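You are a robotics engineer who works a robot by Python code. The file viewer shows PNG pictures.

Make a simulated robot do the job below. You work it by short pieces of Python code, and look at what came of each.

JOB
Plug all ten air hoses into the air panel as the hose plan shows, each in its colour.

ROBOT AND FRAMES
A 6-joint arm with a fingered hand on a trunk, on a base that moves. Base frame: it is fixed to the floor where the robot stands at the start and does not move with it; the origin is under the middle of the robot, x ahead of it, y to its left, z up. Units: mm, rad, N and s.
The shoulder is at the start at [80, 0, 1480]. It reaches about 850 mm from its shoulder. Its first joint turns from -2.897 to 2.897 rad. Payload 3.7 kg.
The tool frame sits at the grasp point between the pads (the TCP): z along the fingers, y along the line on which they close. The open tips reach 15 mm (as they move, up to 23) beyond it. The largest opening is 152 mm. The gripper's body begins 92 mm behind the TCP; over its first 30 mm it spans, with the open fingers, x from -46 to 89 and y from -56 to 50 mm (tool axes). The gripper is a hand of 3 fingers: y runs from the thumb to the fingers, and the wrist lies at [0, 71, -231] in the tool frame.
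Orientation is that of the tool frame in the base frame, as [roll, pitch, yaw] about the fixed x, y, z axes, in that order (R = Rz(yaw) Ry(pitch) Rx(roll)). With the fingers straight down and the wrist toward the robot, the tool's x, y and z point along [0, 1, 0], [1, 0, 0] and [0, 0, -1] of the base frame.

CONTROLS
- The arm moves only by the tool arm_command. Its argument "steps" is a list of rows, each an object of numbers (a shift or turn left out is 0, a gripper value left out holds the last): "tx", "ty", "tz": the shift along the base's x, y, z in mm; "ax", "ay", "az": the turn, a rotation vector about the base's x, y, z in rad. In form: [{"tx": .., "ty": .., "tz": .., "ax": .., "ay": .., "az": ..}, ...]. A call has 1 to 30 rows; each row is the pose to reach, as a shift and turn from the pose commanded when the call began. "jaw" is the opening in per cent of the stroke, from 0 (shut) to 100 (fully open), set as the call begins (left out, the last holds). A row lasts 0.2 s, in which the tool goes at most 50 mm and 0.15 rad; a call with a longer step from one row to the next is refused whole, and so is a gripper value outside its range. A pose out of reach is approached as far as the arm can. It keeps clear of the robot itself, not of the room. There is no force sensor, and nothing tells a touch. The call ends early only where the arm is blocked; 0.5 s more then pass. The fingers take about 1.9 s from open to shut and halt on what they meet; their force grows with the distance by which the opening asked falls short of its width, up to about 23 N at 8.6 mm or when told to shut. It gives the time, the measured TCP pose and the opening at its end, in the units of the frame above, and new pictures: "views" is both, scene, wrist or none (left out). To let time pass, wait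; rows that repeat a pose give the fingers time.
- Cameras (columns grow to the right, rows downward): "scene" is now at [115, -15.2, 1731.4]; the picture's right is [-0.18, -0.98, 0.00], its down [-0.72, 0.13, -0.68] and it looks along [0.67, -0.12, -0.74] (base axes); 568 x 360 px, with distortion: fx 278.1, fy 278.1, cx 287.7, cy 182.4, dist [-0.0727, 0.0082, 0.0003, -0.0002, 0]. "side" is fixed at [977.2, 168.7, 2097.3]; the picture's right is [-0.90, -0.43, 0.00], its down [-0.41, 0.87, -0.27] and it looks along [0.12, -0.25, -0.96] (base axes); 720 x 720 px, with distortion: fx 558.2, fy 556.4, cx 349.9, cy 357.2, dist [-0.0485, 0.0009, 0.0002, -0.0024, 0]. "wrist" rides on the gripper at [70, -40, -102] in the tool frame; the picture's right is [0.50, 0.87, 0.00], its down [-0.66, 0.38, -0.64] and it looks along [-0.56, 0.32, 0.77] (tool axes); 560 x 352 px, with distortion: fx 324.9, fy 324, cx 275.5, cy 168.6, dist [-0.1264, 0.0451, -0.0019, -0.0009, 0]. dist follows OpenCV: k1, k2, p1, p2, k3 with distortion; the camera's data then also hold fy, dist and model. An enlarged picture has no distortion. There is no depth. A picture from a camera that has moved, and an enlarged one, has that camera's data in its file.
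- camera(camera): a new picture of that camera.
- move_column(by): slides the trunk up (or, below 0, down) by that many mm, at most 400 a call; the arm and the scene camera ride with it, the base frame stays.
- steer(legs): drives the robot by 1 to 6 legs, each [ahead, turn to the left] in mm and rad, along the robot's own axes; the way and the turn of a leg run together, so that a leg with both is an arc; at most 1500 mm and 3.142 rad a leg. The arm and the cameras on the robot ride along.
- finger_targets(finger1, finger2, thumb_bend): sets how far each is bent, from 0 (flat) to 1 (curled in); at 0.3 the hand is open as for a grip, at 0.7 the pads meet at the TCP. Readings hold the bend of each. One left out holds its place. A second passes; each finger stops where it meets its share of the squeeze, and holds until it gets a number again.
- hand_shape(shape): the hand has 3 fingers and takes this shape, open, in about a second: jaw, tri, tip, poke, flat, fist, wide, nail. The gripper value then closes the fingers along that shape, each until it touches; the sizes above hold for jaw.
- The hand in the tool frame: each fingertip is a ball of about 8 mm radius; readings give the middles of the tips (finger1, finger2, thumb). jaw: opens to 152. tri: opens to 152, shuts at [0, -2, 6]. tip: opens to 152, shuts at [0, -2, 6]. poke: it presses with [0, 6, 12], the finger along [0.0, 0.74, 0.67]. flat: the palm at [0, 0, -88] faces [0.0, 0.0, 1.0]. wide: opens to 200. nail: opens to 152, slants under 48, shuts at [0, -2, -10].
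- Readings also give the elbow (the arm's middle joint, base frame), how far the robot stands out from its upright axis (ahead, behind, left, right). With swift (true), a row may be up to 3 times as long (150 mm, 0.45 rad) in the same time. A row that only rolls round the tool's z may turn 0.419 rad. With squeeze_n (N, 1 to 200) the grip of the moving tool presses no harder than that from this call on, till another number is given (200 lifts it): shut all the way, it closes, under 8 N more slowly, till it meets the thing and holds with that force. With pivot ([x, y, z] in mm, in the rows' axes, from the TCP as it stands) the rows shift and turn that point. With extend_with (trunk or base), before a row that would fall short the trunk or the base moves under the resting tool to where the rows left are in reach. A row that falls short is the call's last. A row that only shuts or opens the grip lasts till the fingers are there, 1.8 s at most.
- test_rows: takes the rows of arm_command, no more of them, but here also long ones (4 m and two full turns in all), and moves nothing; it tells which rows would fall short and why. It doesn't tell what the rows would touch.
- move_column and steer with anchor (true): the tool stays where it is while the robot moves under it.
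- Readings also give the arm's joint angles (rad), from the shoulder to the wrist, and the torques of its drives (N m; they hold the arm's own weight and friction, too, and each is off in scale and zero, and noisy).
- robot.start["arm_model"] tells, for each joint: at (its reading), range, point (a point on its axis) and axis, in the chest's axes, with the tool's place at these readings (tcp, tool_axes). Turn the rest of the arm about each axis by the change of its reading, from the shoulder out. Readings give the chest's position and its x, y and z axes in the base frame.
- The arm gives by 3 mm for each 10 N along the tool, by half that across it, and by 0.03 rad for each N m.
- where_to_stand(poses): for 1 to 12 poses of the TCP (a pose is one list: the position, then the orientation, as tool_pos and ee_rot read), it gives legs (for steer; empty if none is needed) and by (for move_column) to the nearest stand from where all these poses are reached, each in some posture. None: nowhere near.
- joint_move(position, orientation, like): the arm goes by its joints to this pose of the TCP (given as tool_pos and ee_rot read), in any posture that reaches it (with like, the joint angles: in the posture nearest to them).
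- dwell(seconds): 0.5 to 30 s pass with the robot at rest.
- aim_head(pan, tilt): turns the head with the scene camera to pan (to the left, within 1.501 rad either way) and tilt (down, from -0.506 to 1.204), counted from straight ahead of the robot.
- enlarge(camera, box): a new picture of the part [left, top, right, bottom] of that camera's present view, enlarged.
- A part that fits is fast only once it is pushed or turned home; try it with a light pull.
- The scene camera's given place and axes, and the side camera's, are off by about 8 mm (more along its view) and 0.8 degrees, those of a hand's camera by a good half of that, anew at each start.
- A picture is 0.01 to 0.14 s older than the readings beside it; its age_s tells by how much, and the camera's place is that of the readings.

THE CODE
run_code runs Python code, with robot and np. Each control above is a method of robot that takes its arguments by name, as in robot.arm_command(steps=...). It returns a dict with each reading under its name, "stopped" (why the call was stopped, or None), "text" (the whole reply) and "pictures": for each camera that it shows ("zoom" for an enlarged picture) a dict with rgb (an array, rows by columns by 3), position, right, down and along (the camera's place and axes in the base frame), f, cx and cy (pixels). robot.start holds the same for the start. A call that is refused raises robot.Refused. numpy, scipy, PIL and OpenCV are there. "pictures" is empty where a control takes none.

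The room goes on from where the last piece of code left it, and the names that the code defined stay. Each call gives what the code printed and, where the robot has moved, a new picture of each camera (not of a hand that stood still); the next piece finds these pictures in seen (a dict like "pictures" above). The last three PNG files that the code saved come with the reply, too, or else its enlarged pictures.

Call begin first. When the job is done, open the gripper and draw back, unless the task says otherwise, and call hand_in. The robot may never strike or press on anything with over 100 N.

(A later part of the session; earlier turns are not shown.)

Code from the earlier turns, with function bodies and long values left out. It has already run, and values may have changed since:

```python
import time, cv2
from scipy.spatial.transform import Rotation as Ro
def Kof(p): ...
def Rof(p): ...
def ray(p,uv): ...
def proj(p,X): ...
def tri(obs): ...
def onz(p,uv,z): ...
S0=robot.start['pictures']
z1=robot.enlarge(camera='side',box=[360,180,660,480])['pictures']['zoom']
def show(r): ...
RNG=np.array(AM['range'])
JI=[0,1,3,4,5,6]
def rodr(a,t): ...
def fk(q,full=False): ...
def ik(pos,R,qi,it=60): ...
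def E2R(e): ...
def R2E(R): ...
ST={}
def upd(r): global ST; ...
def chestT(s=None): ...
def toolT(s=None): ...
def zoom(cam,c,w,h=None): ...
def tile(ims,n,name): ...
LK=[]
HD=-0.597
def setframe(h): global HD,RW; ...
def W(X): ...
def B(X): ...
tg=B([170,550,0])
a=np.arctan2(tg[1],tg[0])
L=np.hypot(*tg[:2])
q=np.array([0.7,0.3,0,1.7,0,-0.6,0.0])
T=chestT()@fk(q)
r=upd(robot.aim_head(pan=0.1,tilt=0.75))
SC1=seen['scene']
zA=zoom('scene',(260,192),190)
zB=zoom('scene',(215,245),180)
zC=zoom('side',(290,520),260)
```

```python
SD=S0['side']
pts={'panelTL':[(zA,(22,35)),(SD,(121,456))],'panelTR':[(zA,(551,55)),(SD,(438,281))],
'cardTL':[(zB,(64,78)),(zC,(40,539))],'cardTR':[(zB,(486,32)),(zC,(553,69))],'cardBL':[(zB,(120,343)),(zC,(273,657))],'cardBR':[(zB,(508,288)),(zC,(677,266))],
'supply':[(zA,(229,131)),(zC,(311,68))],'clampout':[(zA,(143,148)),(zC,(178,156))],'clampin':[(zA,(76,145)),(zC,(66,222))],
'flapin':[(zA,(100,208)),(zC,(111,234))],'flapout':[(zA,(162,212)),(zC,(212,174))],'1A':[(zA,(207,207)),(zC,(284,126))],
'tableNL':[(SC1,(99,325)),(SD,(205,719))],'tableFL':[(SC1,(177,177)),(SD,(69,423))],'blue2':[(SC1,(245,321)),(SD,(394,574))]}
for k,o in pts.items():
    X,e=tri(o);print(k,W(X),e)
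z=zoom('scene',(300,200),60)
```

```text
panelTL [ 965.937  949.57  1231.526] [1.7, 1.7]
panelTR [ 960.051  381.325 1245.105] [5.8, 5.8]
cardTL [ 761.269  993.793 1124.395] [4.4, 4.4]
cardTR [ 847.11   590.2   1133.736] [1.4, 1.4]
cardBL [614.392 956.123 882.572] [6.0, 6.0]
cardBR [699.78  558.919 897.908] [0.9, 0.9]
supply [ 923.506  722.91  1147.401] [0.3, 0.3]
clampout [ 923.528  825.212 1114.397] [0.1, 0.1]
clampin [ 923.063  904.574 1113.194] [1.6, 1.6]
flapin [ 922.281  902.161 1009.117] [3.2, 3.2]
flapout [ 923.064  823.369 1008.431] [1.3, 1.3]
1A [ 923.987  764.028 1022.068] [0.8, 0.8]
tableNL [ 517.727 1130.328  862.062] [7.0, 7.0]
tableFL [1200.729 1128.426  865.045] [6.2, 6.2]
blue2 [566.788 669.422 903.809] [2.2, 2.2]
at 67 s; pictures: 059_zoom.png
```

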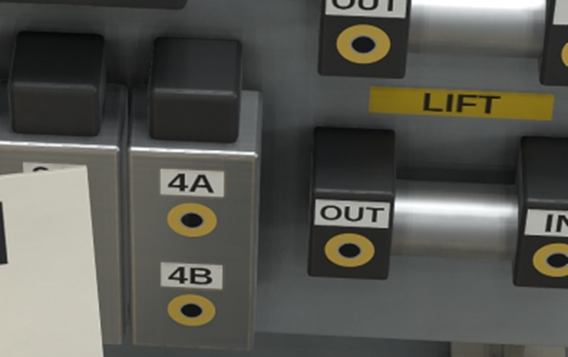

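```python
lib=r'''
def cur():
    T=toolT();return W(T[:3,3]),RW.T@T[:3,:3]
def Rz(a):return rodr(np.array([0,0,1.]),a)
def Ry(a):return rodr(np.array([0,1.,0]),a)
def Rx(a):return rodr(np.array([1.,0,0]),a)
FAZ={'f1':np.pi/6,'f2':5*np.pi/6,'th':-np.pi/2}
def Rtool(yaw,tilt,top='th',roll=0.):
    """tool z tilted from straight down by tilt (deg) toward heading yaw (deg, table frame); finger `top` is the forward/upper one"""
    az=FAZ[top] if isinstance(top,str) else np.radians(top)
    f=np.array([np.cos(az),np.sin(az),0]);z=np.array([0,0,1.])
    Mt=np.c_[f,np.cross(z,f),z]
    fw=np.array([1.,0,0]);zw=np.array([0,0,-1.]);Mw=np.c_[fw,np.cross(zw,fw),zw]
    return Rz(np.radians(yaw))@Rx(np.radians(roll))@Ry(-np.radians(tilt))@Mw@Mt.T
def handpts(op=20):
    r=op/2+8;P=[]
    for az in FAZ.values():
        e=np.array([np.cos(az),np.sin(az),0]);k=np.array([0,0,1.])
        ch=[(r,6),(r+13*(1-op/170),-8-op*0.035),(46+(r-16)*0.33,-39),(40,-88)]
        for i in range(3):
            for t in (0,.33,.66):
                a=np.array(ch[i])*(1-t)+np.array(ch[i+1])*t
                P.append([*(e*a[0]+k*a[1]),8 if i==0 and t==0 else 9.5])
    P+=[[0,0,-112,48],[0,15,-150,38],[0,45,-195,40],[0,71,-231,45],[76,-44,-106,20],[50,-29,-112,12]]
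    return np.array(P)
BOX={}   # name:(centre,half,R)
def setbox(n,lo,hi): lo=np.array(lo,float);hi=np.array(hi,float);BOX[n]=((lo+hi)/2,(hi-lo)/2,np.eye(3))
def clear(p,R,q=None,C=None,op=20,skip=()):
    H=handpts(op);X=H[:,:3]@R.T+p;rad=H[:,3]
    if q is not None:
        _,P,_=fk(q,True);P=W(P@C[:3,:3].T+C[:3,3])
        Y=[P[2]*(1-t)+P[4]*t for t in np.linspace(0,1,6)]+[P[1]*(1-t)+P[2]*t for t in np.linspace(0.3,1,5)]
        X=np.vstack([X,Y]);rad=np.r_[rad,[48]*6,[58]*5]
    best=(1e9,None,None)
    for n,(c,h,Rb) in BOX.items():
        if n in skip: continue
        D=np.abs((X-c)@Rb)-h
        dist=np.linalg.norm(np.maximum(D,0),axis=1)+np.minimum(D.max(1),0)-rad
        i=dist.argmin()
        if dist[i]<best[0]:best=(round(float(dist[i]),1),n,int(i))
    return best
def tochest(p,R,C):
    return C[:3,:3].T@(B(p)-C[:3,3]),C[:3,:3].T@RW@R
def margin(q): return float(np.minimum(q-RNG[:,0],RNG[:,1]-q)[JI].min())
_,P0_,A0_=fk(np.zeros(7),True);T00=fk(np.zeros(7));WC=T00[:3,:3].T@(P0_[4]-T00[:3,3])
def ikall(p,R,C=None,both=False):
    C=chestT() if C is None else C
    pc,Rc=tochest(p,R,C);w=pc+Rc@WC-np.array([80,0,0.]);out=[]
    a=np.array([35.06,-341.3]);b=np.array([-35.03,-261.64]);la=np.linalg.norm(a);lb=np.linalg.norm(b)
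    D=np.linalg.norm(w);c=(D*D-la*la-lb*lb)/(2*la*lb)
    if abs(c)>1:return out
    aa=np.arctan2(a[0],-a[1]);ab=np.arctan2(b[0],-b[1]);el=np.arccos(c);q3=el+aa-ab
    for sg in ([1,-1] if both else [1]):
        q1=-np.arctan2(sg*w[1],sg*w[0]);rr=sg*np.hypot(w[0],w[1])
        q2=np.arctan2(rr,-w[2])-np.arctan2(lb*np.sin(el),la+lb*np.cos(el))-aa
        M=(Rz(-q1)@Ry(-q2-q3)).T@Rc@T00[:3,:3].T
        s5=np.hypot(M[0,2],M[1,2])
        for s in (1,-1):
            be=np.arctan2(s*s5,M[2,2]);al=np.arctan2(s*M[1,2],s*M[0,2]);ga=np.arctan2(s*M[2,1],-s*M[2,0])
            q=np.array([q1,q2,0,q3,-al,-be,-ga])
            if margin(q)>0:out.append(q)
    return out
def interp(p0,R0,p1,R1,ds=40,da=0.13,pivot=None,nmin=1):
    rv=Ro.from_matrix(R1@R0.T).as_rotvec()
    pv=np.zeros(3) if pivot is None else np.array(pivot,float)
    a0=p0+R0@pv;a1=p1+R1@pv
    n=int(max(np.ceil((np.linalg.norm(a1-a0)+np.linalg.norm(rv)*np.linalg.norm(pv))/ds),np.ceil(np.linalg.norm(rv)/da),nmin))
    o=[]
    for i in range(1,n+1):
        R=Ro.from_rotvec(rv*i/n).as_matrix()@R0;o.append((a0+(a1-a0)*i/n-R@pv,R))
    return o
def checkpath(path,q=None,C=None,op=None,skip=()):
    C=chestT() if C is None else C;q=np.array(ST['joint angles']) if q is None else q
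    op=ST['opening'] if op is None else op
    mc=(1e9,);mm=9;mj=0
    for k,(p,R) in enumerate(path):
        s=ikall(p,R,C,True)
        if not s:return dict(ok=False,why='reach',k=k,q=q)
        qn=min(s,key=lambda x:np.abs(x-q).sum());j=np.abs(qn-q).max()
        if j>1.0:return dict(ok=False,why='jump',k=k,q=q,qn=qn)
        q=qn;mj=max(mj,j);mm=min(mm,margin(q));c=clear(p,R,q,C,op,skip)
        if c[0]<mc[0]:mc=c+(k,)
    return dict(ok=True,clear=mc,margin=round(mm,2),jump=round(mj,2),q=q)
def sendpath(path,base=None,**kw):
    p0,R0=base or cur()
    for i in range(0,len(path),30):
        rows=[]
        for p,R in path[i:i+30]:
            t=B(p-p0);a=B(Ro.from_matrix(R@R0.T).as_rotvec())
            rows.append(dict(zip(['tx','ty','tz','ax','ay','az'],[float(x) for x in np.r_[t,a]])))
        r=upd(robot.arm_command(steps=rows,**kw))
        if r['stopped'] or 'short' in r['text']: print('!!',r['stopped'],r['text'].split('\n')[-1]);raise RuntimeError('stopped')
        p0,R0=path[min(i+29,len(path)-1)]
    return r
def go(p=None,R=None,ds=35,da=0.12,minc=3,skip=(),pivot=None,hold=0,quiet=True,**kw):
    p0,R0=cur();p=p0 if p is None else np.array(p,float);R=R0 if R is None else R
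    path=interp(p0,R0,p,R,ds,da,pivot)
    op=max(ST['opening'],kw.get('jaw',0)*1.52)
    c=checkpath(interp(p0,R0,p,R,20,0.1,pivot),skip=skip,op=op)
    if not quiet:print(c)
    if not c['ok'] or c['clear'][0]<minc: raise RuntimeError(str(c))
    return sendpath(path+[path[-1]]*hold,**kw)
def rel(dp=(0,0,0),rv=(0,0,0),ds=10,da=0.08,pivot=None,hold=0,**kw):
    p0,R0=cur();R1=Ro.from_rotvec(np.array(rv,float)).as_matrix()@R0
    pv=np.zeros(3) if pivot is None else np.array(pivot,float)
    path=interp(p0,R0,p0+R0@pv-R1@pv+np.array(dp,float),R1,ds,da,pivot)
    return sendpath(path+[path[-1]]*hold,**kw)
def jmove(p,R,like=None):
    s=ikall(p,R);q=np.array(ST['joint angles']) if like is None else like
    qn=min(s,key=lambda x:np.abs(x-q).sum())
    return upd(robot.joint_move(position=B(p).tolist(),orientation=R2E(RW@R).tolist(),like=qn.tolist()))
def jaw(j,n=2,**kw): return upd(robot.arm_command(steps=[{}]*n,jaw=j,**kw))
def st():
    p,R=cur();print('t',ST['time'],'p',p,'z',R[:,2],'q',np.array(ST['joint angles']),'op',ST['opening'],'tips',ST['fingertips'],'base',W(chestT()[:3,3]),round(ST['robot x, y, heading'][2]-HD,3))
def snap(cam):
    r=robot.camera(camera=cam);upd(r);return r['pictures'][cam]
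'''
open('lib1.py','w').write(lib);exec(lib)
ZT=885
setbox('table',[517,-135,ZT-30],[1200,1130,ZT]);setbox('table2',[480,-1500,ZT-60],[1200,-220,ZT])
setbox('panel',[960,378,930],[970,952,1245]);setbox('parts',[922,390,945],[962,940,1215])
setbox('wallL',[-3000,1280,0],[3000,1400,3000]);setbox('wallB',[1290,-3000,0],[1400,3000,3000])
def cardbox(TL,TR,BL,BR):
    TL,TR,BL,BR=map(np.array,(TL,TR,BL,BR));ex=(TL-TR+BL-BR)/2;ey=(TL+TR-BL-BR)/2
    hx=np.linalg.norm(ex)/2;hy=np.linalg.norm(ey)/2;ex=ex/(2*hx);ey=ey-ex*(ey@ex);ey/=np.linalg.norm(ey)
    BOX['card']=((TL+TR+BL+BR)/4,np.array([hx+3,hy+3,4]),np.c_[ex,ey,np.cross(ex,ey)])
cardbox([761,994,1124],[847,590,1134],[614,956,883],[700,559,890])
p,R=cur();print(ikall(p,R),ST['joint angles'],WC);st()
for top in ['th','f1','f2']:
  for tilt in [45,60,90]:
    print(top,tilt,[np.round(q,2) for q in ikall(np.array([760,420,1050.]),Rtool(20,tilt,top))])
```

```text
[array([ 0.699,  0.298,  0.   ,  1.7  ,  0.006, -0.592, -0.007])] [0.705, 0.298, 0.0, 1.698, 0.014, -0.592, -0.014] [   0.041   70.686 -230.565]
t 66.7 p [ 701.851  103.086 1296.2  ] z [ 0.652 -0.563  0.508] q [ 0.705  0.298  0.     1.698  0.014 -0.592 -0.014] op 150.7 tips [[72.7, 43.0, 6.6], [-72.3, 42.0, 6.4], [-0.7, -83.5, 6.5]] base [ 153.105  511.556 1479.6  ] -0.019
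th 45 [array([ 0.45,  0.2 ,  0.  ,  1.55,  1.29, -0.85,  1.89]), array([ 0.45,  0.2 ,  0.  ,  1.55, -1.85,  0.85, -1.26])]
th 60 [array([ 0.49,  0.16,  0.  ,  1.37,  1.83, -0.88,  1.38]), array([ 0.49,  0.16,  0.  ,  1.37, -1.31,  0.88, -1.77])]
th 90 []
f1 45 [array([ 0.42,  0.52,  0.  ,  1.33,  0.73, -1.95,  0.26])]
f1 60 [array([ 0.49,  0.41,  0.  ,  1.35,  0.87, -1.79,  0.05])]
f1 90 [array([ 0.58,  0.36,  0.  ,  1.01,  1.25, -1.51, -0.61])]
f2 45 [array([ 0.19,  0.29,  0.  ,  1.7 , -0.32, -1.37, -1.4 ])]
f2 60 [array([ 0.26,  0.16,  0.  ,  1.73, -0.18, -1.06, -1.33])]
f2 90 [array([ 0.35,  0.05,  0.  ,  1.44,  0.33, -0.26, -1.5 ]), array([ 0.35,  0.05,  0.  ,  1.44, -2.82,  0.26,  1.64])]
at 67 s; pictures: none, as the robot has not moved
```

```python
lib=r'''
def plan_go(p,R,**kw):
    p0,R0=cur();return checkpath(interp(p0,R0,np.array(p,float),R,20,0.1),**kw)
'''
exec(lib)
w0=S0['wrist'];Ts=toolT(robot.start)
CAMR=Ts[:3,:3].T@Rof(w0);CAMP=Ts[:3,:3].T@(w0['position']-Ts[:3,3]);print(CAMR,CAMP)
p=np.array([740,400,1270.]);R=Rtool(20,90,'f2')
print(plan_go(p,R))
p=np.array([760,430,1200.]);R=Rtool(10,80,'f1');print(plan_go(p,R))
p=np.array([760,430,1200.]);R=Rtool(10,80,90);print(plan_go(p,R))
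```

```text
[[ 0.499 -0.664 -0.557]
 [ 0.867  0.381  0.322]
 [-0.002 -0.643  0.766]] [  70.407  -40.146 -101.347]
{'ok': True, 'clear': (154.2, 'parts', 18, 15), 'margin': 0.38, 'jump': np.float64(0.11), 'q': array([ 0.437,  0.156,  0.   ,  2.186,  0.185, -1.111, -1.294])}
{'ok': True, 'clear': (118.9, 'card', 18, 17), 'margin': 0.35, 'jump': np.float64(0.11), 'q': array([ 0.492,  0.281,  0.   ,  1.868,  1.068, -1.658,  0.304])}
{'ok': True, 'clear': (133.7, 'parts', 9, 17), 'margin': 0.33, 'jump': np.float64(0.07), 'q': array([ 0.339,  0.256,  0.   ,  2.059,  0.333, -1.682, -0.385])}
at 67 s; pictures: none, as the robot has not moved
```

```python
CAL=[]
def rec(cam):
    p=snap(cam);p=dict(p);p['T']=toolT();p['cam']=cam;p['C']=chestT();p['head']=ST['head pan, tilt'];return p
go([760,430,1200.],Rtool(10,80,'f1'));st();CAL.append(rec('wrist'))
```

```text
t 70.5 p [ 759.998  428.455 1200.7  ] z [ 0.968  0.173 -0.182] q [ 0.501  0.288  0.     1.864  1.07  -1.672  0.304] op 150.7 tips [[72.7, 43.0, 6.6], [-72.3, 42.0, 6.4], [-0.7, -83.5, 6.5]] base [ 153.297  511.807 1479.6  ] -0.019
at 71 s; pictures: scene, wrist, side
```

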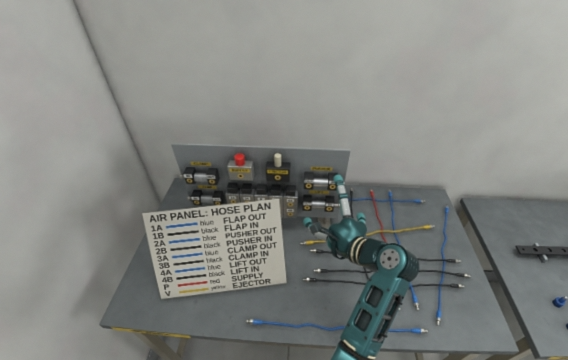

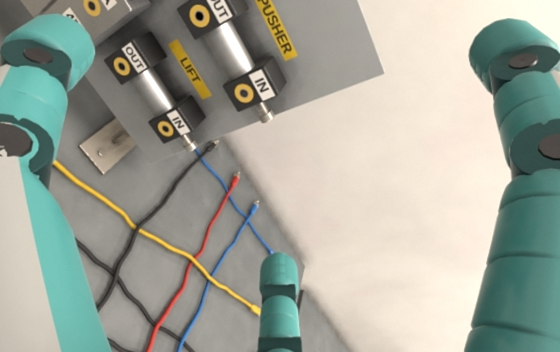

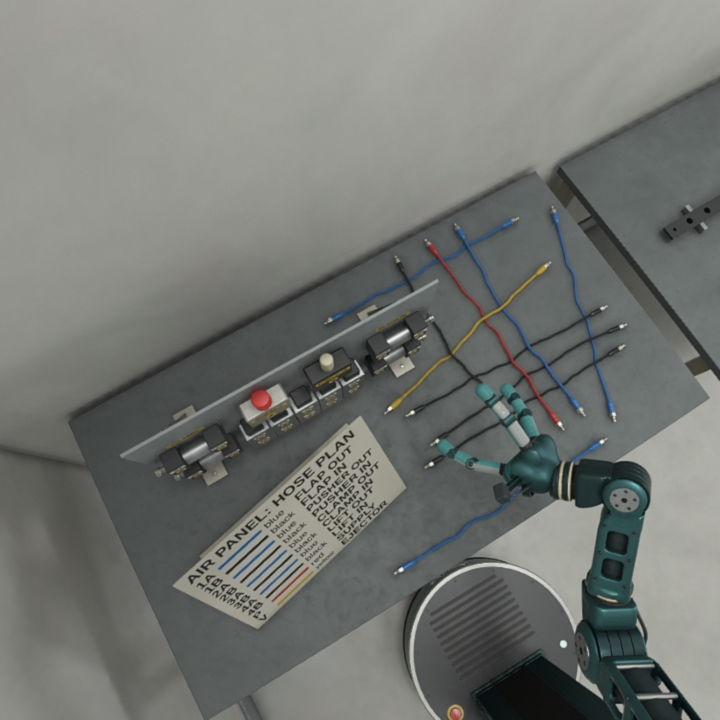

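```python
lib=r'''
def lookpose(tg,yaw,pitch,dist,roll):
    a=Rz(np.radians(yaw))@Ry(np.radians(pitch));al=a[:,0];rt=-a[:,1];dn=-a[:,2]
    Rc=np.c_[rt,dn,al]@Rz(np.radians(roll));R=Rc@CAMR.T
    return np.array(tg,float)-al*dist-R@CAMP,R
def look(tg,yaw,pitch,dist,rolls=range(-180,180,20),minc=25,pref=None):
    p0,R0=cur();c=[]
    for ro in rolls:
        p,R=lookpose(tg,yaw,pitch,dist,ro);k=plan_go(p,R)
        if k['ok'] and k['clear'][0]>minc and k['margin']>0.12 and k['jump']<0.5:
            c.append((np.linalg.norm(Ro.from_matrix(R@R0.T).as_rotvec()) if pref is None else abs((ro-pref+180)%360-180),ro,p,R))
    if not c:print('no look',tg,yaw,pitch,dist);return None
    _,ro,p,R=min(c,key=lambda x:x[0]);go(p,R);return ro
'''
open('lib2.py','w').write(lib);exec(lib)
for a,pref in [(([923,520,1060],10,20,260),None),(([923,500,1050],35,15,240),None),(([923,480,1060],0,35,260),0),(([923,540,1080],15,25,300),-60),(([923,640,1080],0,35,300),None),(([923,800,1080],10,35,300),None),(([923,560,1050],-20,35,300),90),(([923,480,1050],20,45,260),130)]:
    ro=look(*a,pref=pref)
    if ro is not None: CAL.append(rec('wrist'));print(ro,np.array(ST['joint angles']))
tile([c['rgb'] for c in CAL],3,'a.png')
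```

```text
-80 [ 0.412  0.752  0.     0.688  0.958 -1.792 -0.768]
120 [-0.012  0.258  0.     1.41  -1.44  -0.555 -1.105]
60 [-0.246  0.279  0.     1.232 -2.344 -0.84  -1.222]
no look [923, 540, 1080] 15 25 300
no look [923, 640, 1080] 0 35 300
no look [923, 800, 1080] 10 35 300
no look [923, 560, 1050] -20 35 300
120 [-0.182  0.557  0.     1.396 -1.161 -1.147 -1.941]
at 82 s; pictures: scene, wrist, side, a.png
```

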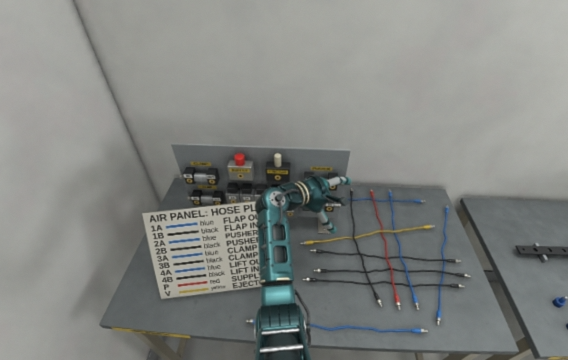

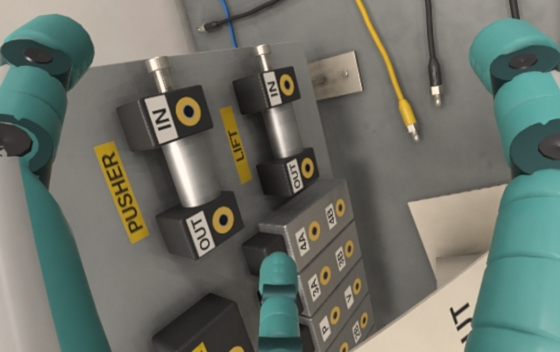

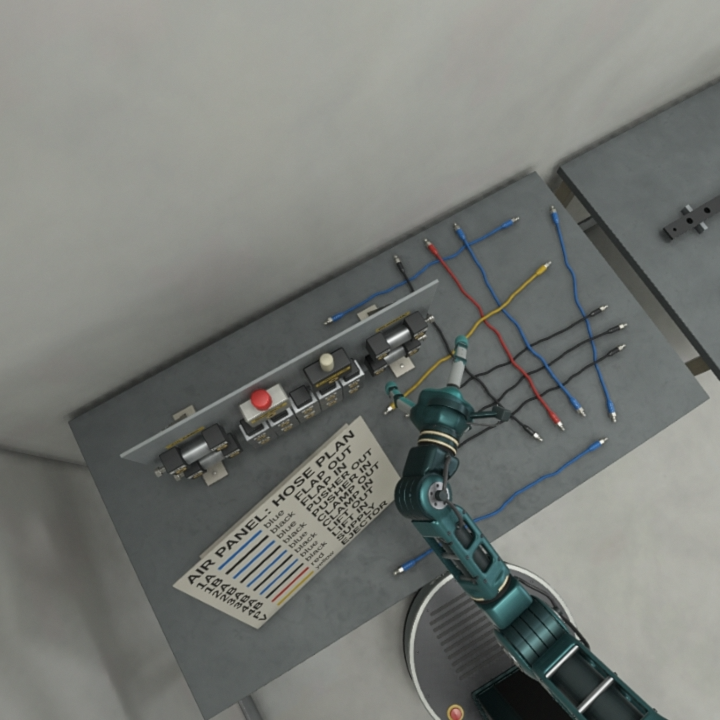

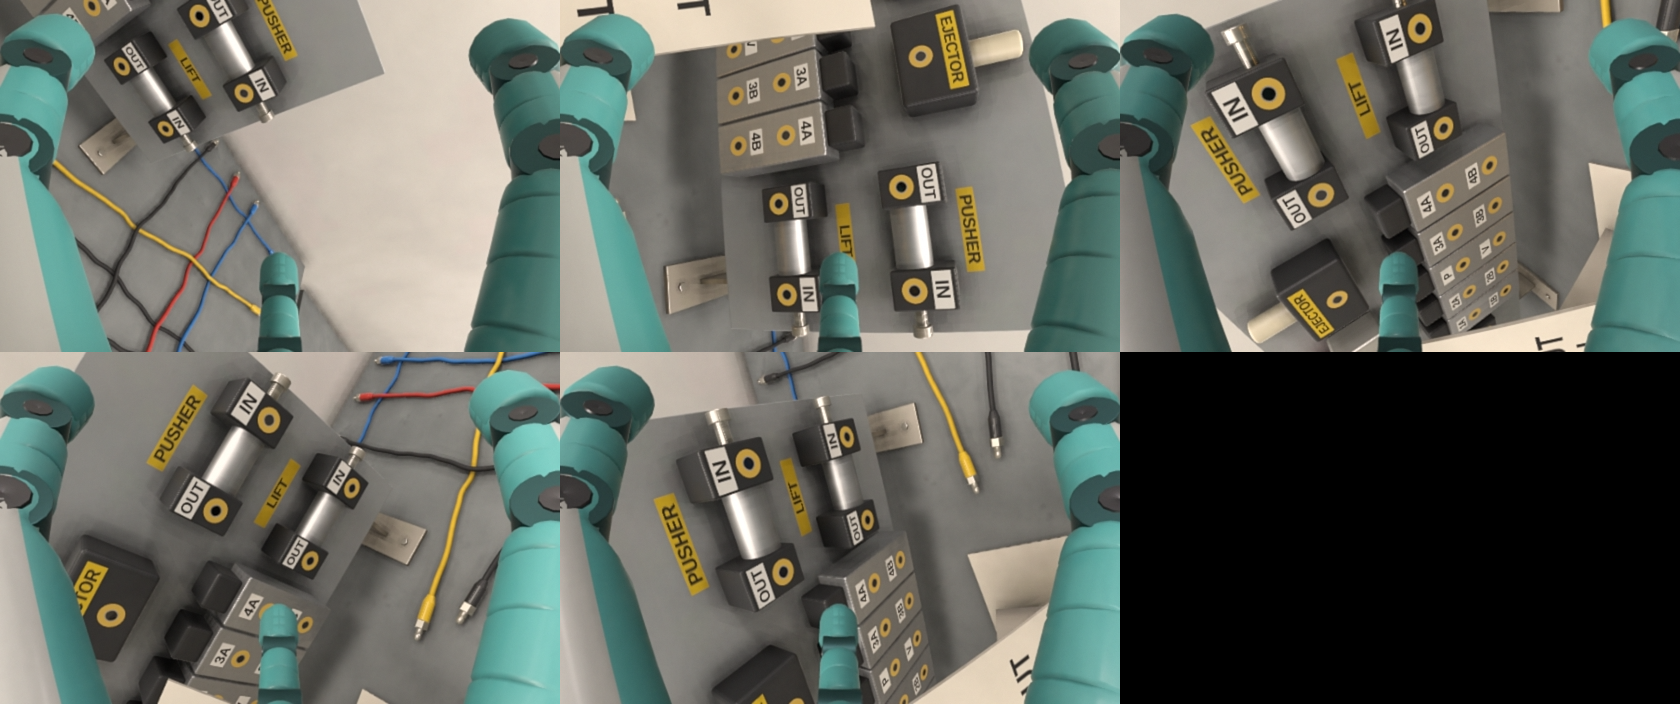

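```python
lib=r'''
from scipy.optimize import least_squares
def rings(p,amin=25):
    im=p['rgb'].astype(np.float32);s=3
    im=cv2.resize(im,None,fx=s,fy=s,interpolation=cv2.INTER_CUBIC)
    y=(im[...,0]+im[...,1])/2-im[...,2];y=y/(im.sum(2)/3+30)
    m=((y>0.27)&(im[...,0]>im[...,1])&(im[...,0]>70)).astype(np.uint8)
    cs,h=cv2.findContours(m,cv2.RETR_CCOMP,cv2.CHAIN_APPROX_NONE);o=[]
    if h is None:return o
    for c,hh in zip(cs,h[0]):
        if hh[3]>=0 or hh[2]<0 or len(c)<20:continue
        A=cv2.contourArea(c)
        if A<amin*s*s:continue
        (cx,cy),(a,b),t=cv2.fitEllipse(c)
        q=c[:,0,:]-[cx,cy];th=np.radians(t);xx=q@[np.cos(th),np.sin(th)];yy=q@[-np.sin(th),np.cos(th)]
        e=np.sqrt((2*xx/a)**2+(2*yy/b)**2)-1
        if e.std()<0.045:o.append(((cx+.5)/s-.5,(cy+.5)/s-.5,max(a,b)/s,min(a,b)/s))
    return o
'''
open('lib3.py','w').write(lib);exec(lib)
def onplane(p,uv,d):
    o,v=ray(p,uv);o=W(o);v=W(v);return o+v*(d-o[0])/v[0]
for c in CAL+[zA]:
    print([(tuple(np.round(onplane(c,x[:2],923)[1:]).astype(int).tolist()),round(x[2])) for x in rings(c)])
```

```text
[((423, 1012), 19), ((422, 1116), 21), ((499, 1012), 21), ((498, 1116), 24)]
[((419, 1006), 24), ((418, 1111), 28), ((495, 1006), 23), ((494, 1111), 26), ((553, 968), 21), ((553, 1019), 22), ((603, 968), 20), ((602, 1019), 21), ((592, 1141), 26)]
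[((588, 1135), 24), ((698, 1014), 16), ((749, 964), 15), ((699, 964), 16), ((648, 1014), 18), ((649, 964), 17), ((598, 1014), 20), ((599, 964), 19), ((549, 1014), 22), ((490, 1105), 29), ((549, 964), 21), ((491, 1002), 25), ((415, 1104), 35), ((416, 1001), 31)]
[((605, 1019), 22), ((556, 969), 19), ((595, 1141), 30), ((498, 1007), 21), ((497, 1111), 27), ((423, 1007), 22), ((422, 1111), 27)]
[((699, 978), 17), ((649, 1027), 19), ((650, 978), 17), ((600, 1027), 20), ((601, 978), 18), ((551, 1027), 21), ((493, 1117), 28), ((552, 978), 18), ((494, 1015), 21), ((419, 1116), 31), ((420, 1014), 23)]
[((563, 978), 15), ((428, 1018), 16), ((505, 1017), 16), ((563, 1028), 16), ((823, 1011), 16), ((901, 1010), 16), ((764, 1025), 16), ((428, 1123), 18), ((505, 1122), 18), ((823, 1117), 18), ((901, 1116), 18), ((604, 1150), 18), ((723, 1148), 17)]
at 82 s; pictures: none, as the robot has not moved
```

```python
P0={'PUSH_IN':(420,1112),'PUSH_OUT':(496,1112),'LIFT_IN':(420,1008),'LIFT_OUT':(496,1008),'EJ':(594,1140),'SUP':(717,1140),
'4A':(553,1020),'3A':(602,1020),'P':(651,1020),'2A':(701,1020),'1A':(752,1020),'4B':(553,970),'3B':(602,970),'V':(651,970),'2B':(701,970),'1B':(752,970),
'CLAMP_OUT':(815,1112),'CLAMP_IN':(892,1112),'FLAP_OUT':(815,1008),'FLAP_IN':(892,1008)}
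def assoc(c,tol=22):
    o={}
    for x in rings(c):
        y=onplane(c,x[:2],923)[1:];n=min(P0,key=lambda k:np.linalg.norm(y-P0[k]))
        if np.linalg.norm(y-P0[n])<tol:o[n]=np.array(x[:2])
    return o
def corr(p,x):
    """camera corrected by x: rotvec and shift in the camera's own axes"""
    R=Rof(p);q=dict(p);q['position']=p['position']+R@x[3:6];R=R@Ro.from_rotvec(x[:3]).as_matrix()
    q['right'],q['down'],q['along']=R.T;return q
OB=[assoc(c) for c in CAL]
names=sorted({n for o in OB for n in o if sum(n in oo for oo in OB)>=2})
def res(v):
    X=dict(zip(names,v[6:6+3*len(names)].reshape(-1,3)));N=v[6+3*len(names):].reshape(-1,6);e=[]
    for c,o,nn in zip(CAL,OB,N):
        cc=corr(corr(c,v[:6]),nn)
        for n in o:
            if n in X:e+=list((proj(cc,B(X[n]))-o[n])/0.2)
    return np.r_[e,v[:3]/0.01,v[3:6]/5,(N[:,:3]/0.0012).ravel(),(N[:,3:]/0.4).ravel()]
v0=np.r_[np.zeros(6),np.array([[923,*P0[n]] for n in names]).ravel(),np.zeros(6*len(CAL))]
s=least_squares(res,v0,x_scale='jac');print(s.cost,len(s.fun),s.x[:6]);print(s.x[6+3*len(names):].reshape(-1,6)*[1000,1000,1000,1,1,1])
cov=np.linalg.inv(s.jac.T@s.jac);print(np.sqrt(np.diag(cov))[:12])
for n,x in zip(names,s.x[6:].reshape(-1,3)):print(n,x)
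```

```text
14.110423954563728 122 [ 0.005  0.001 -0.002 -2.7    0.006  6.807]
[[-0.505 -0.295 -0.387 -0.006  0.167 -0.194]
 [ 0.373  0.637 -0.076  0.014 -0.115  1.174]
 [ 0.263 -0.391  0.779 -0.328 -0.165 -0.597]
 [-0.697 -0.584  0.557 -0.065  0.071 -0.575]
 [ 0.645  0.65  -0.908  0.367  0.043  0.236]]
[0.001 0.001 0.003 0.385 0.404 1.091 1.378 1.743 1.306 1.134 0.871 0.809]
2B [940.134 716.057 955.729]
3A [ 940.256  611.58  1008.375]
3B [940.289 611.864 955.548]
4A [ 940.478  559.793 1008.223]
4B [940.385 559.909 955.479]
EJ [ 940.018  600.851 1135.881]
LIFT_IN [940.975 419.529 994.959]
LIFT_OUT [940.661 499.077 995.188]
P [ 940.289  663.813 1008.308]
PUSH_IN [ 940.812  419.111 1104.38 ]
PUSH_OUT [ 940.498  498.575 1104.671]
V [940.368 664.165 955.454]
at 82 s; pictures: none, as the robot has not moved
```

```python
XW=s.x[:6].copy()
def safe_jmove(p,R,like=None):
    q1=np.array(ST['joint angles']);sol=ikall(p,R)
    qn=min(sol,key=lambda x:np.abs(x-(q1 if like is None else like)).sum());C=chestT();m=(1e9,)
    for t in np.linspace(0,1,30):
        q=q1*(1-t)+qn*t;T=C@fk(q);c=clear(W(T[:3,3]),RW.T@T[:3,:3],q,C,ST['opening'])
        if c[0]<m[0]:m=c
    return m,qn
go([720,450,1280.],Rtool(0,60,'f2'),quiet=False)
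n0=len(CAL)
for a,pref in [(([900,760,1100],15,45,330),None),(([900,860,1060],25,55,330),None),(([780,640,950],30,60,380),None),(([780,420,880],0,75,380),None),(([700,300,880],-30,75,330),None),(([620,600,880],0,80,400),None)]:
    ro=look(*a,pref=pref)
    if ro is not None: CAL.append(rec('wrist'));print(ro,np.array(ST['joint angles']))
tile([c['rgb'] for c in CAL[n0:]],3,'a.png')
```

```text
{'ok': False, 'why': 'reach', 'k': 15, 'q': array([-0.031,  0.466,  0.   ,  2.291, -0.707, -1.992, -1.341])}
Traceback (most recent call last):
  File "code18", line 10, in <module>
    go([720,450,1280.],Rtool(0,60,'f2'),quiet=False)
    ~~^^^^^^^^^^^^^^^^^^^^^^^^^^^^^^^^^^^^^^^^^^^^^^
RuntimeError: {'ok': False, 'why': 'reach', 'k': 15, 'q': array([-0.031,  0.466,  0.   ,  2.291, -0.707, -1.992, -1.341])}
at 82 s; pictures: none, as the robot has not moved
```

```python
lib=r'''
def q2pose(q,C=None):
    T=(chestT() if C is None else C)@fk(q);return W(T[:3,3]),RW.T@T[:3,:3]
def selfclear(q):
    T=fk(q);H=handpts(60);X=H[:,:3]@T[:3,:3].T+T[:3,3]
    return float((np.hypot(X[:,0]+30,X[:,1]*0.6)-H[:,3]).min()-150)
def jcheck(qa,qb,C=None,op=None,skip=()):
    C=chestT() if C is None else C;op=ST['opening'] if op is None else op
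    n=int(np.abs(qb-qa).max()/0.08)+2;m=(1e9,)
    for t in np.linspace(0,1,n):
        q=qa*(1-t)+qb*t;p,R=q2pose(q,C);c=clear(p,R,q,C,op,skip)
        if c[0]<m[0]:m=c
    return m
def jexec(qb,ds=40,da=0.13,**kw):
    qa=np.array(ST['joint angles']);C=chestT()
    if qa[5]*qb[5]<0 or min(abs(qa[5]),abs(qb[5]))<0.12:
        p,R=q2pose(qb);return upd(robot.joint_move(position=B(p).tolist(),orientation=R2E(RW@R).tolist(),like=qb.tolist()))
    P=[q2pose(qa*(1-t)+qb*t,C) for t in np.linspace(0,1,200)];path=[];last=0
    for i in range(1,200):
        if i==199 or np.linalg.norm(P[i+1][0]-P[last][0])>ds or np.linalg.norm(Ro.from_matrix(P[i+1][1]@P[last][1].T).as_rotvec())>da or np.abs(qb-qa).max()*(i+1-last)/199>0.25:
            path.append(P[i]);last=i
    return sendpath(path,base=P[0],**kw)
def jplan(p,R,minc=20,like=None,op=None,skip=()):
    qa=np.array(ST['joint angles']);C=chestT();sol=[q for q in ikall(np.array(p,float),R) if margin(q)>0.04]
    op=ST['opening'] if op is None else op
    sol.sort(key=lambda x:np.abs(x-(qa if like is None else like)).sum())
    if like is not None:sol=sol[:1]
    for qb in sol:
        mc=min(minc,clear(*q2pose(qa),qa,C,op,skip)[0]-2,clear(*q2pose(qb),qb,C,op,skip)[0]-2)
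        if mc<3:continue
        if jcheck(qa,qb,op=op,skip=skip)[0]>=mc:return [qb]
        for d2,d3 in [(0,.3),(-.2,.5),(.2,.3),(0,.6),(-.3,.8),(0.2,0.7)]:
            dq=np.array([0,d2,0,d3,0,0,0]);a=np.clip(qa+dq,RNG[:,0],RNG[:,1]);b=np.clip(qb+dq,RNG[:,0],RNG[:,1])
            if margin(a)<0.03 or margin(b)<0.03 or min(selfclear(a),selfclear(b))<0:continue
            for w in ([qa,a,qb],[qa,b,qb],[qa,a,b,qb]):
                if all(jcheck(x,y,op=op,skip=skip)[0]>=mc for x,y in zip(w,w[1:])):return w[1:]
    return None
def goj(p,R,minc=20,like=None,skip=(),**kw):
    w=jplan(p,R,minc,like,skip=skip)
    if w is None:raise RuntimeError('no joint plan '+str(ikall(np.array(p,float),R)))
    for q in w:jexec(q,**kw)
    return go(p,R,skip=skip)
def look(tg,yaw,pitch,dist,rolls=range(-180,180,20),minc=25,pref=None):
    qa=np.array(ST['joint angles']);C=chestT();c=[]
    for ro in rolls:
        p,R=lookpose(tg,yaw,pitch,dist,ro)
        for q in ikall(p,R):
            if margin(q)>0.15 and abs(q[5])>0.25 and clear(p,R,q,C,ST['opening'])[0]>minc and selfclear(q)>0:
                c.append((np.abs(q-qa).sum()+(0 if pref is None else abs((ro-pref+180)%360-180)/10),ro,p,R,q))
    for _,ro,p,R,q in sorted(c,key=lambda x:x[0])[:4]:
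        if jplan(p,R,like=q) is not None:goj(p,R,like=q);return ro
    print('no look',tg,yaw,pitch,dist)
'''
open('lib4.py','w').write(lib);exec(lib)
n0=len(CAL)
for a,pref in [(([900,760,1100],15,45,330),None),(([900,860,1060],25,55,330),None),(([780,640,950],30,60,380),None),(([780,420,880],0,75,380),None),(([700,300,880],-30,75,330),None),(([620,600,880],0,80,400),None)]:
    ro=look(*a,pref=pref)
    if ro is not None: CAL.append(rec('wrist'));print(ro,np.array(ST['joint angles']))
tile([c['rgb'] for c in CAL[n0:]],3,'a.png')
```

```text
80 [-0.799  0.529  0.     1.499 -1.616 -1.162 -2.107]
80 [-0.84   0.726  0.     1.173 -1.475 -1.073 -2.145]
140 [-0.531  0.511  0.     1.784 -1.215 -1.85  -2.334]
120 [-0.201  0.616  0.     1.307 -1.23  -1.653 -2.29 ]
100 [-0.03   0.478  0.     1.304 -1.311 -1.613 -2.185]
80 [-0.853  0.208  0.     2.014 -1.347 -1.709 -2.738]
at 97 s; pictures: scene, wrist, side, a.png
```

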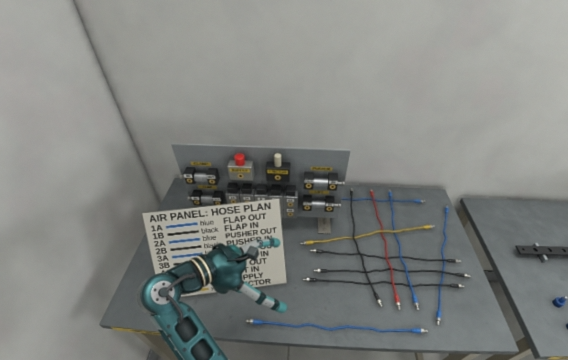

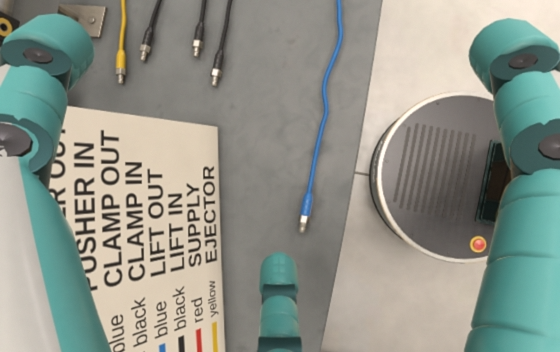

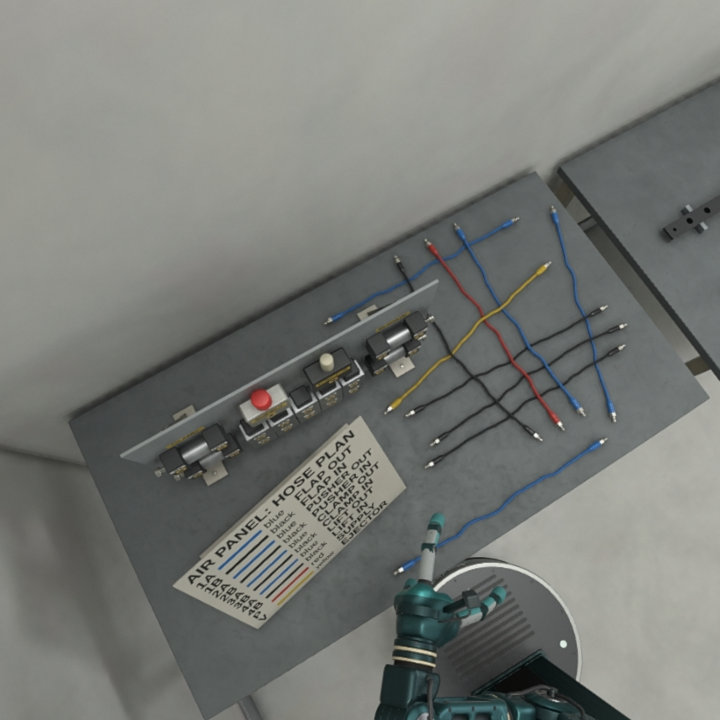

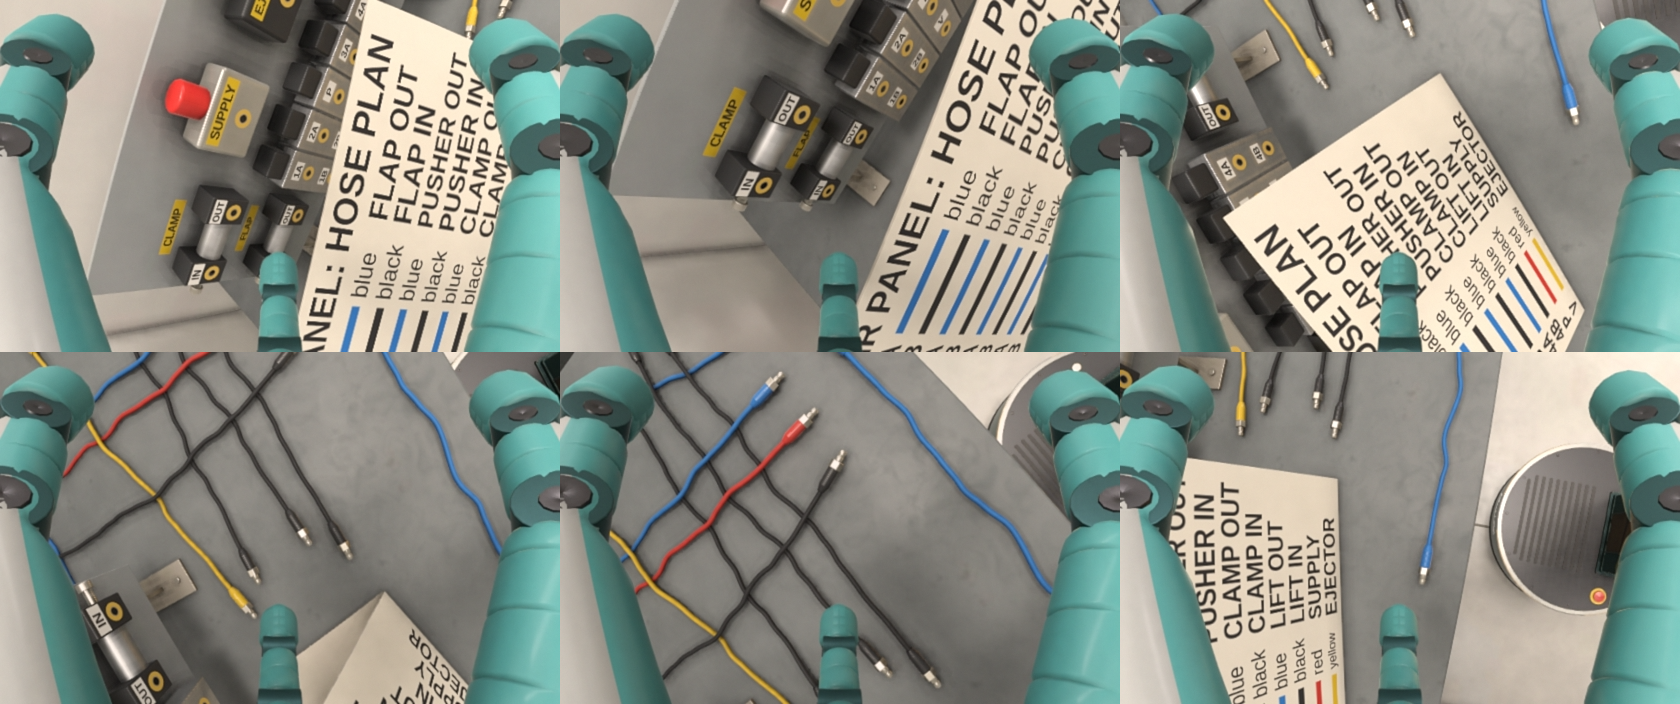

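```python
zD=zoom('scene',(365,275),160)
zE=zoom('scene',(400,225),140)
zF=zoom('side',(130,450),160)
```

```text
at 97 s; pictures: 092_zoom.png, 093_zoom.png, 094_zoom.png
```

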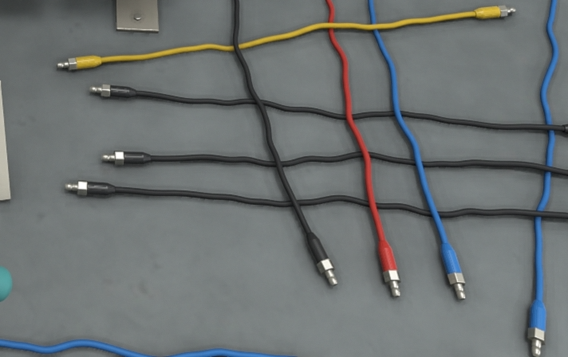

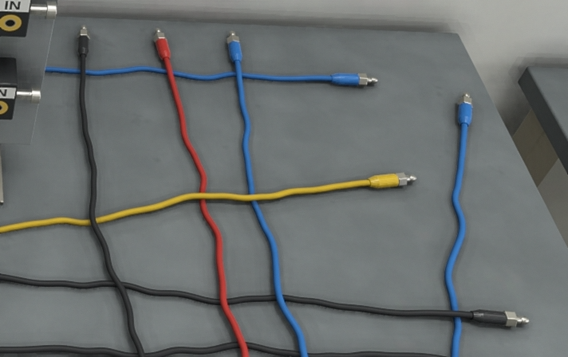

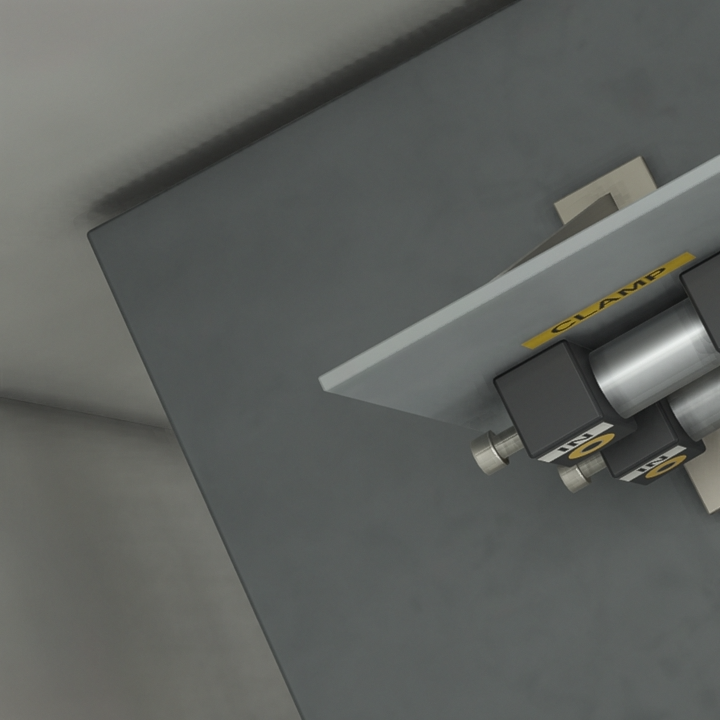

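```python
def assoc(c,x=None,tol=22,d=940):
    o={};cc=c if x is None else corr(c,x)
    for y_ in rings(c):
        y=onplane(cc,y_[:2],d)[1:];n=min(P0,key=lambda k:np.linalg.norm(y-P0[k]))
        if np.linalg.norm(y-P0[n])<tol:o[n]=np.array(y_[:2])
    return o
P0={'PUSH_IN':(419,1104),'PUSH_OUT':(499,1104),'LIFT_IN':(419,995),'LIFT_OUT':(499,995),'EJ':(601,1136),'SUP':(727,1136),
'4A':(560,1008),'3A':(612,1008),'P':(664,1008),'2A':(716,1008),'1A':(768,1008),'4B':(560,955),'3B':(612,955),'V':(664,955),'2B':(716,955),'1B':(768,955),
'CLAMP_OUT':(829,1104),'CLAMP_IN':(909,1104),'FLAP_OUT':(829,995),'FLAP_IN':(909,995)}
OBS=[]  # (pic,camidx,viewidx,name,uv,sigma)
for i,c in enumerate(CAL):
    for n,uv in assoc(c,XW).items():OBS.append((c,0,i,n,uv,0.2))
for n,uv in assoc(zA).items():OBS.append((zA,1,None,n,uv,0.4))
man={7:dict(cardTR=(105,216),cardBR=(320,73),yL=(205,88),k1=(211,55),k3=(294,37),bL=(456,125)),
8:dict(yL=(255,264),k1=(259,231),k2=(310,193),k3=(351,207),cardBR=(384,240)),
9:dict(bN=(223,21),rN=(255,57),kN=(283,98),k2=(330,323),k3=(380,335)),
10:dict(yL=(121,84),k1=(144,61),k2=(195,57),k3=(215,86),bL=(302,233),cardBR=(218,126)),
4:dict(yL=(418,142),k1=(438,107)),3:dict(yL=(419,288),rF=(355,46))}
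for i,m in man.items():
    for n,uv in m.items():OBS.append((CAL[i],0,i,n,np.array(uv,float),1.0))
for pic,ci,m in [(z1,2,dict(yL=(57,558),k1=(105,565),k2=(163,634),k3=(150,686),kN=(429,624),rN=(481,600),bN=(532,566),yR=(451,201),k1R=(587,305),kF=(82,186),rF=(153,147),bF=(222,110),b2F=(456,66),bbR=(375,97))),
 (zC,2,dict(bL=(644,503),cardTL=(40,539),cardTR=(553,69),cardBL=(273,657),cardBR=(677,266),SUP=(311,68),CLAMP_OUT=(178,156),FLAP_IN=(111,234),FLAP_OUT=(212,174),**{'1A':(284,126)})),
 (zF,2,dict(CLAMP_IN=(591,446),FLAP_IN=(665,467),panelTL=(324,390))),
 (zD,1,dict(yL=(57,66),k1=(90,90),k2=(102,157),k3=(65,187),kN=(335,287),rN=(396,297),bN=(462,300),yR=(515,11),cardBR=(10,199))),
 (zE,1,dict(yR=(416,178),k1R=(529,322),kF=(84,27),rF=(158,29),bF=(231,31),b2F=(467,93),bbR=(378,81))),
 (zA,1,dict(panelTL=(22,37))),
 (zB,1,dict(cardTL=(64,78),cardTR=(486,32),cardBL=(120,343),cardBR=(508,288)))]:
    for n,uv in m.items():OBS.append((pic,ci,None,n,np.array(uv,float),1.2))
def bundle(OBS,nv,tips=()):
    names=sorted({o[3] for o in OBS if sum(x[3]==o[3] for x in OBS)>=2});ix={n:i for i,n in enumerate(names)};m=len(names)
    X0=np.array([W(tri([(o[0],o[4]) for o in OBS if o[3]==n])[0]) for n in names])
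    G={}
    for o in OBS:
        if o[3] in ix:G.setdefault(id(o[0]),[]).append(o)
    def res(v):
        X=v[18:18+3*m].reshape(-1,3);N=v[18+3*m:-1].reshape(-1,6);e=[]
        for g in G.values():
            o=g[0];cc=corr(o[0],v[6*o[1]:6*o[1]+6])
            if o[2] is not None:cc=corr(cc,N[o[2]])
            e.append(((proj(cc,B(X[[ix[x[3]] for x in g]])).reshape(-1,2)-np.array([x[4] for x in g]))/np.array([x[5] for x in g])[:,None]).ravel())
        e.append(np.array([(X[ix[n],2]-v[-1])/1.0 for n in tips]))
        return np.r_[np.concatenate(e),v[:3]/0.008,v[3:6]/5,v[6:9]/.014,v[9:12]/12,v[12:15]/.014,v[15:18]/12,(N[:,:3]/0.0012).ravel(),(N[:,3:]/0.5).ravel()]
    s=least_squares(res,np.r_[np.zeros(18),X0.ravel(),np.zeros(6*nv),880],x_scale='jac',loss='soft_l1',f_scale=2.5)
    print(s.cost,len(s.fun),np.abs(s.fun).max());sd=np.sqrt(np.diag(np.linalg.inv(s.jac.T@s.jac)))
    print(s.x[:18].reshape(3,6)*[1e3,1e3,1e3,1,1,1]);print(sd[:18].reshape(3,6)*[1e3,1e3,1e3,1,1,1]);print('tipz',s.x[-1],sd[-1])
    return s,dict(zip(names,s.x[18:18+3*m].reshape(-1,3)))
TIPS=['yL','k1','k2','k3','bL','bN','rN','kN','yR','k1R','kF','rF','bF','b2F','bbR']
s,XP=bundle(OBS,len(CAL),TIPS)
for n,x in XP.items():print(n,np.round(x,1))
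```

```text
45.55120198252415 405 2.81874621897034
[[  6.08    0.417  -5.815  -2.405   0.147   5.314]
 [  0.024   0.934   8.169   3.886   0.399 -13.557]
 [  2.031  -4.012  -4.816  -7.195  -7.41   11.387]]
[[1.105 1.057 1.114 0.38  0.388 0.594]
 [2.394 2.156 1.124 2.154 2.341 1.313]
 [2.95  2.863 1.68  3.529 3.372 2.06 ]]
tipz 856.6389726670425 1.3385289664680091
1A [ 939.5  768.  1007.1]
1B [938.9 768.  955. ]
2A [ 939.1  715.9 1008. ]
2B [939.1 715.9 955.2]
3A [ 939.7  611.9 1007.9]
3B [939.8 612.  954.8]
4A [ 940.   559.9 1007.9]
4B [940.1 560.  954.8]
CLAMP_IN [ 938.3  909.5 1104.5]
CLAMP_OUT [ 938.7  829.  1104.6]
EJ [ 939.3  601.4 1136. ]
FLAP_IN [937.3 909.1 995.9]
FLAP_OUT [938.5 829.1 995. ]
LIFT_IN [941.  419.1 994.8]
LIFT_OUT [940.4 499.  994.9]
P [ 939.4  663.9 1007.9]
PUSH_IN [ 940.6  419.  1104.8]
PUSH_OUT [ 940.   498.7 1104.9]
SUP [ 939.6  725.7 1135.2]
V [939.5 664.  955. ]
b2F [1121.1 -122.3  856.8]
bF [1202.   121.1  856.9]
bL [578.7 673.6 856.9]
bN [646.4 129.7 856.5]
bbR [1133.4  -28.   856.6]
cardBL [624.5 967.3 855.9]
cardBR [716.3 558.1 855.2]
cardTL [ 772.8 1000.9 1114.2]
cardTR [ 865.5  590.7 1111.2]
k1 [850.2 479.7 856.4]
k1R [833.3 -78.1 856.7]
k2 [767.9 465.9 856.5]
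k3 [731.8 503.9 856.9]
kF [1199.8  293.8  856.5]
kN [650.7 245.3 856.4]
panelTL [ 975.7  954.3 1227.3]
rF [1201.   206.5  856.5]
rN [644.9 189.9 856.7]
yL [878.3 516.9 856.7]
yR [995.2 -26.9 856.7]
at 97 s; pictures: none, as the robot has not moved
```

```python
XC={'wrist':s.x[:6].copy(),'scene':s.x[6:12].copy(),'side':s.x[12:18].copy()}
XPb={n:B(x) for n,x in XP.items()}
A=np.array([XP[n] for n in P0]);k=np.polyfit(A[:,1],A[:,0],1);print(k)
setframe(HD-k[0]);print(HD)
XP={n:W(x) for n,x in XPb.items()}
off={'PUSH_IN':(-245,1105),'PUSH_OUT':(-165,1105),'LIFT_IN':(-245,995),'LIFT_OUT':(-165,995),'EJ':(-62.3,1135.7),'SUP':(62.3,1135.7),'CLAMP_OUT':(165,1105),'CLAMP_IN':(245,1105),'FLAP_OUT':(165,995),'FLAP_IN':(245,995)}
for i,(a,b) in enumerate([('4A','4B'),('3A','3B'),('P','V'),('2A','2B'),('1A','1B')]):off[a]=(52*(i-2),1008);off[b]=(52*(i-2),955)
DP=np.mean([XP[n][0] for n in P0]);U0=np.mean([XP[n][1]-off[n][0] for n in P0]);print(DP,U0)
PORT={n:np.array([DP,U0+o[0],o[1]]) for n,o in off.items()}
print(np.array([PORT[n]-XP[n] for n in PORT]).std(0))
ZT=850
sdc=corr(SD,XC['side'])
for uv in [(709,398),(536,172),(205,719),(69,423),(560,167)]:print(W(onz(sdc,uv,ZT)))
zc=corr(zC,XC['side']);print('foot',W(onz(zc,(516,91),ZT+3)),W(onz(zc,(114,457),ZT+3)))
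zf=corr(zF,XC['side']);print('pfoot',W(onz(zf,(641,157),ZT+3)),W(onz(zc,(140,262),ZT+3)),W(onz(zc,(193,230),ZT+3)),'wall',W(onz(zf,(300,100),ZT)))
CARD0={n:XP[n].copy() for n in ['cardTL','cardTR','cardBL','cardBR']};print(CARD0,XP['panelTL'])
```

```text
[ -0.005 943.078]
-0.5915250628449726
943.0634160267615 658.8057251393296
[0.297 0.191 0.342]
[ 531.281 -157.066  850.   ]
[1223.548 -155.934  850.   ]
[ 532.835 1136.069  850.   ]
[1221.454 1135.879  850.   ]
[1204.705 -220.044  850.   ]
foot [905.045 594.708 853.   ] [ 816.039 1005.272  853.   ]
pfoot [1116.755  874.843  853.   ] [937.777 922.814 853.   ] [938.829 874.94  853.   ] wall [1233.854 1014.758  850.   ]
{'cardTL': array([ 778.264,  996.67 , 1114.214]), 'cardTR': array([ 868.677,  585.967, 1111.175]), 'cardBL': array([629.798, 963.913, 855.94 ]), 'cardBR': array([719.313, 554.154, 855.217])} [ 980.885  948.929 1227.297]
at 97 s; pictures: none, as the robot has not moved
```

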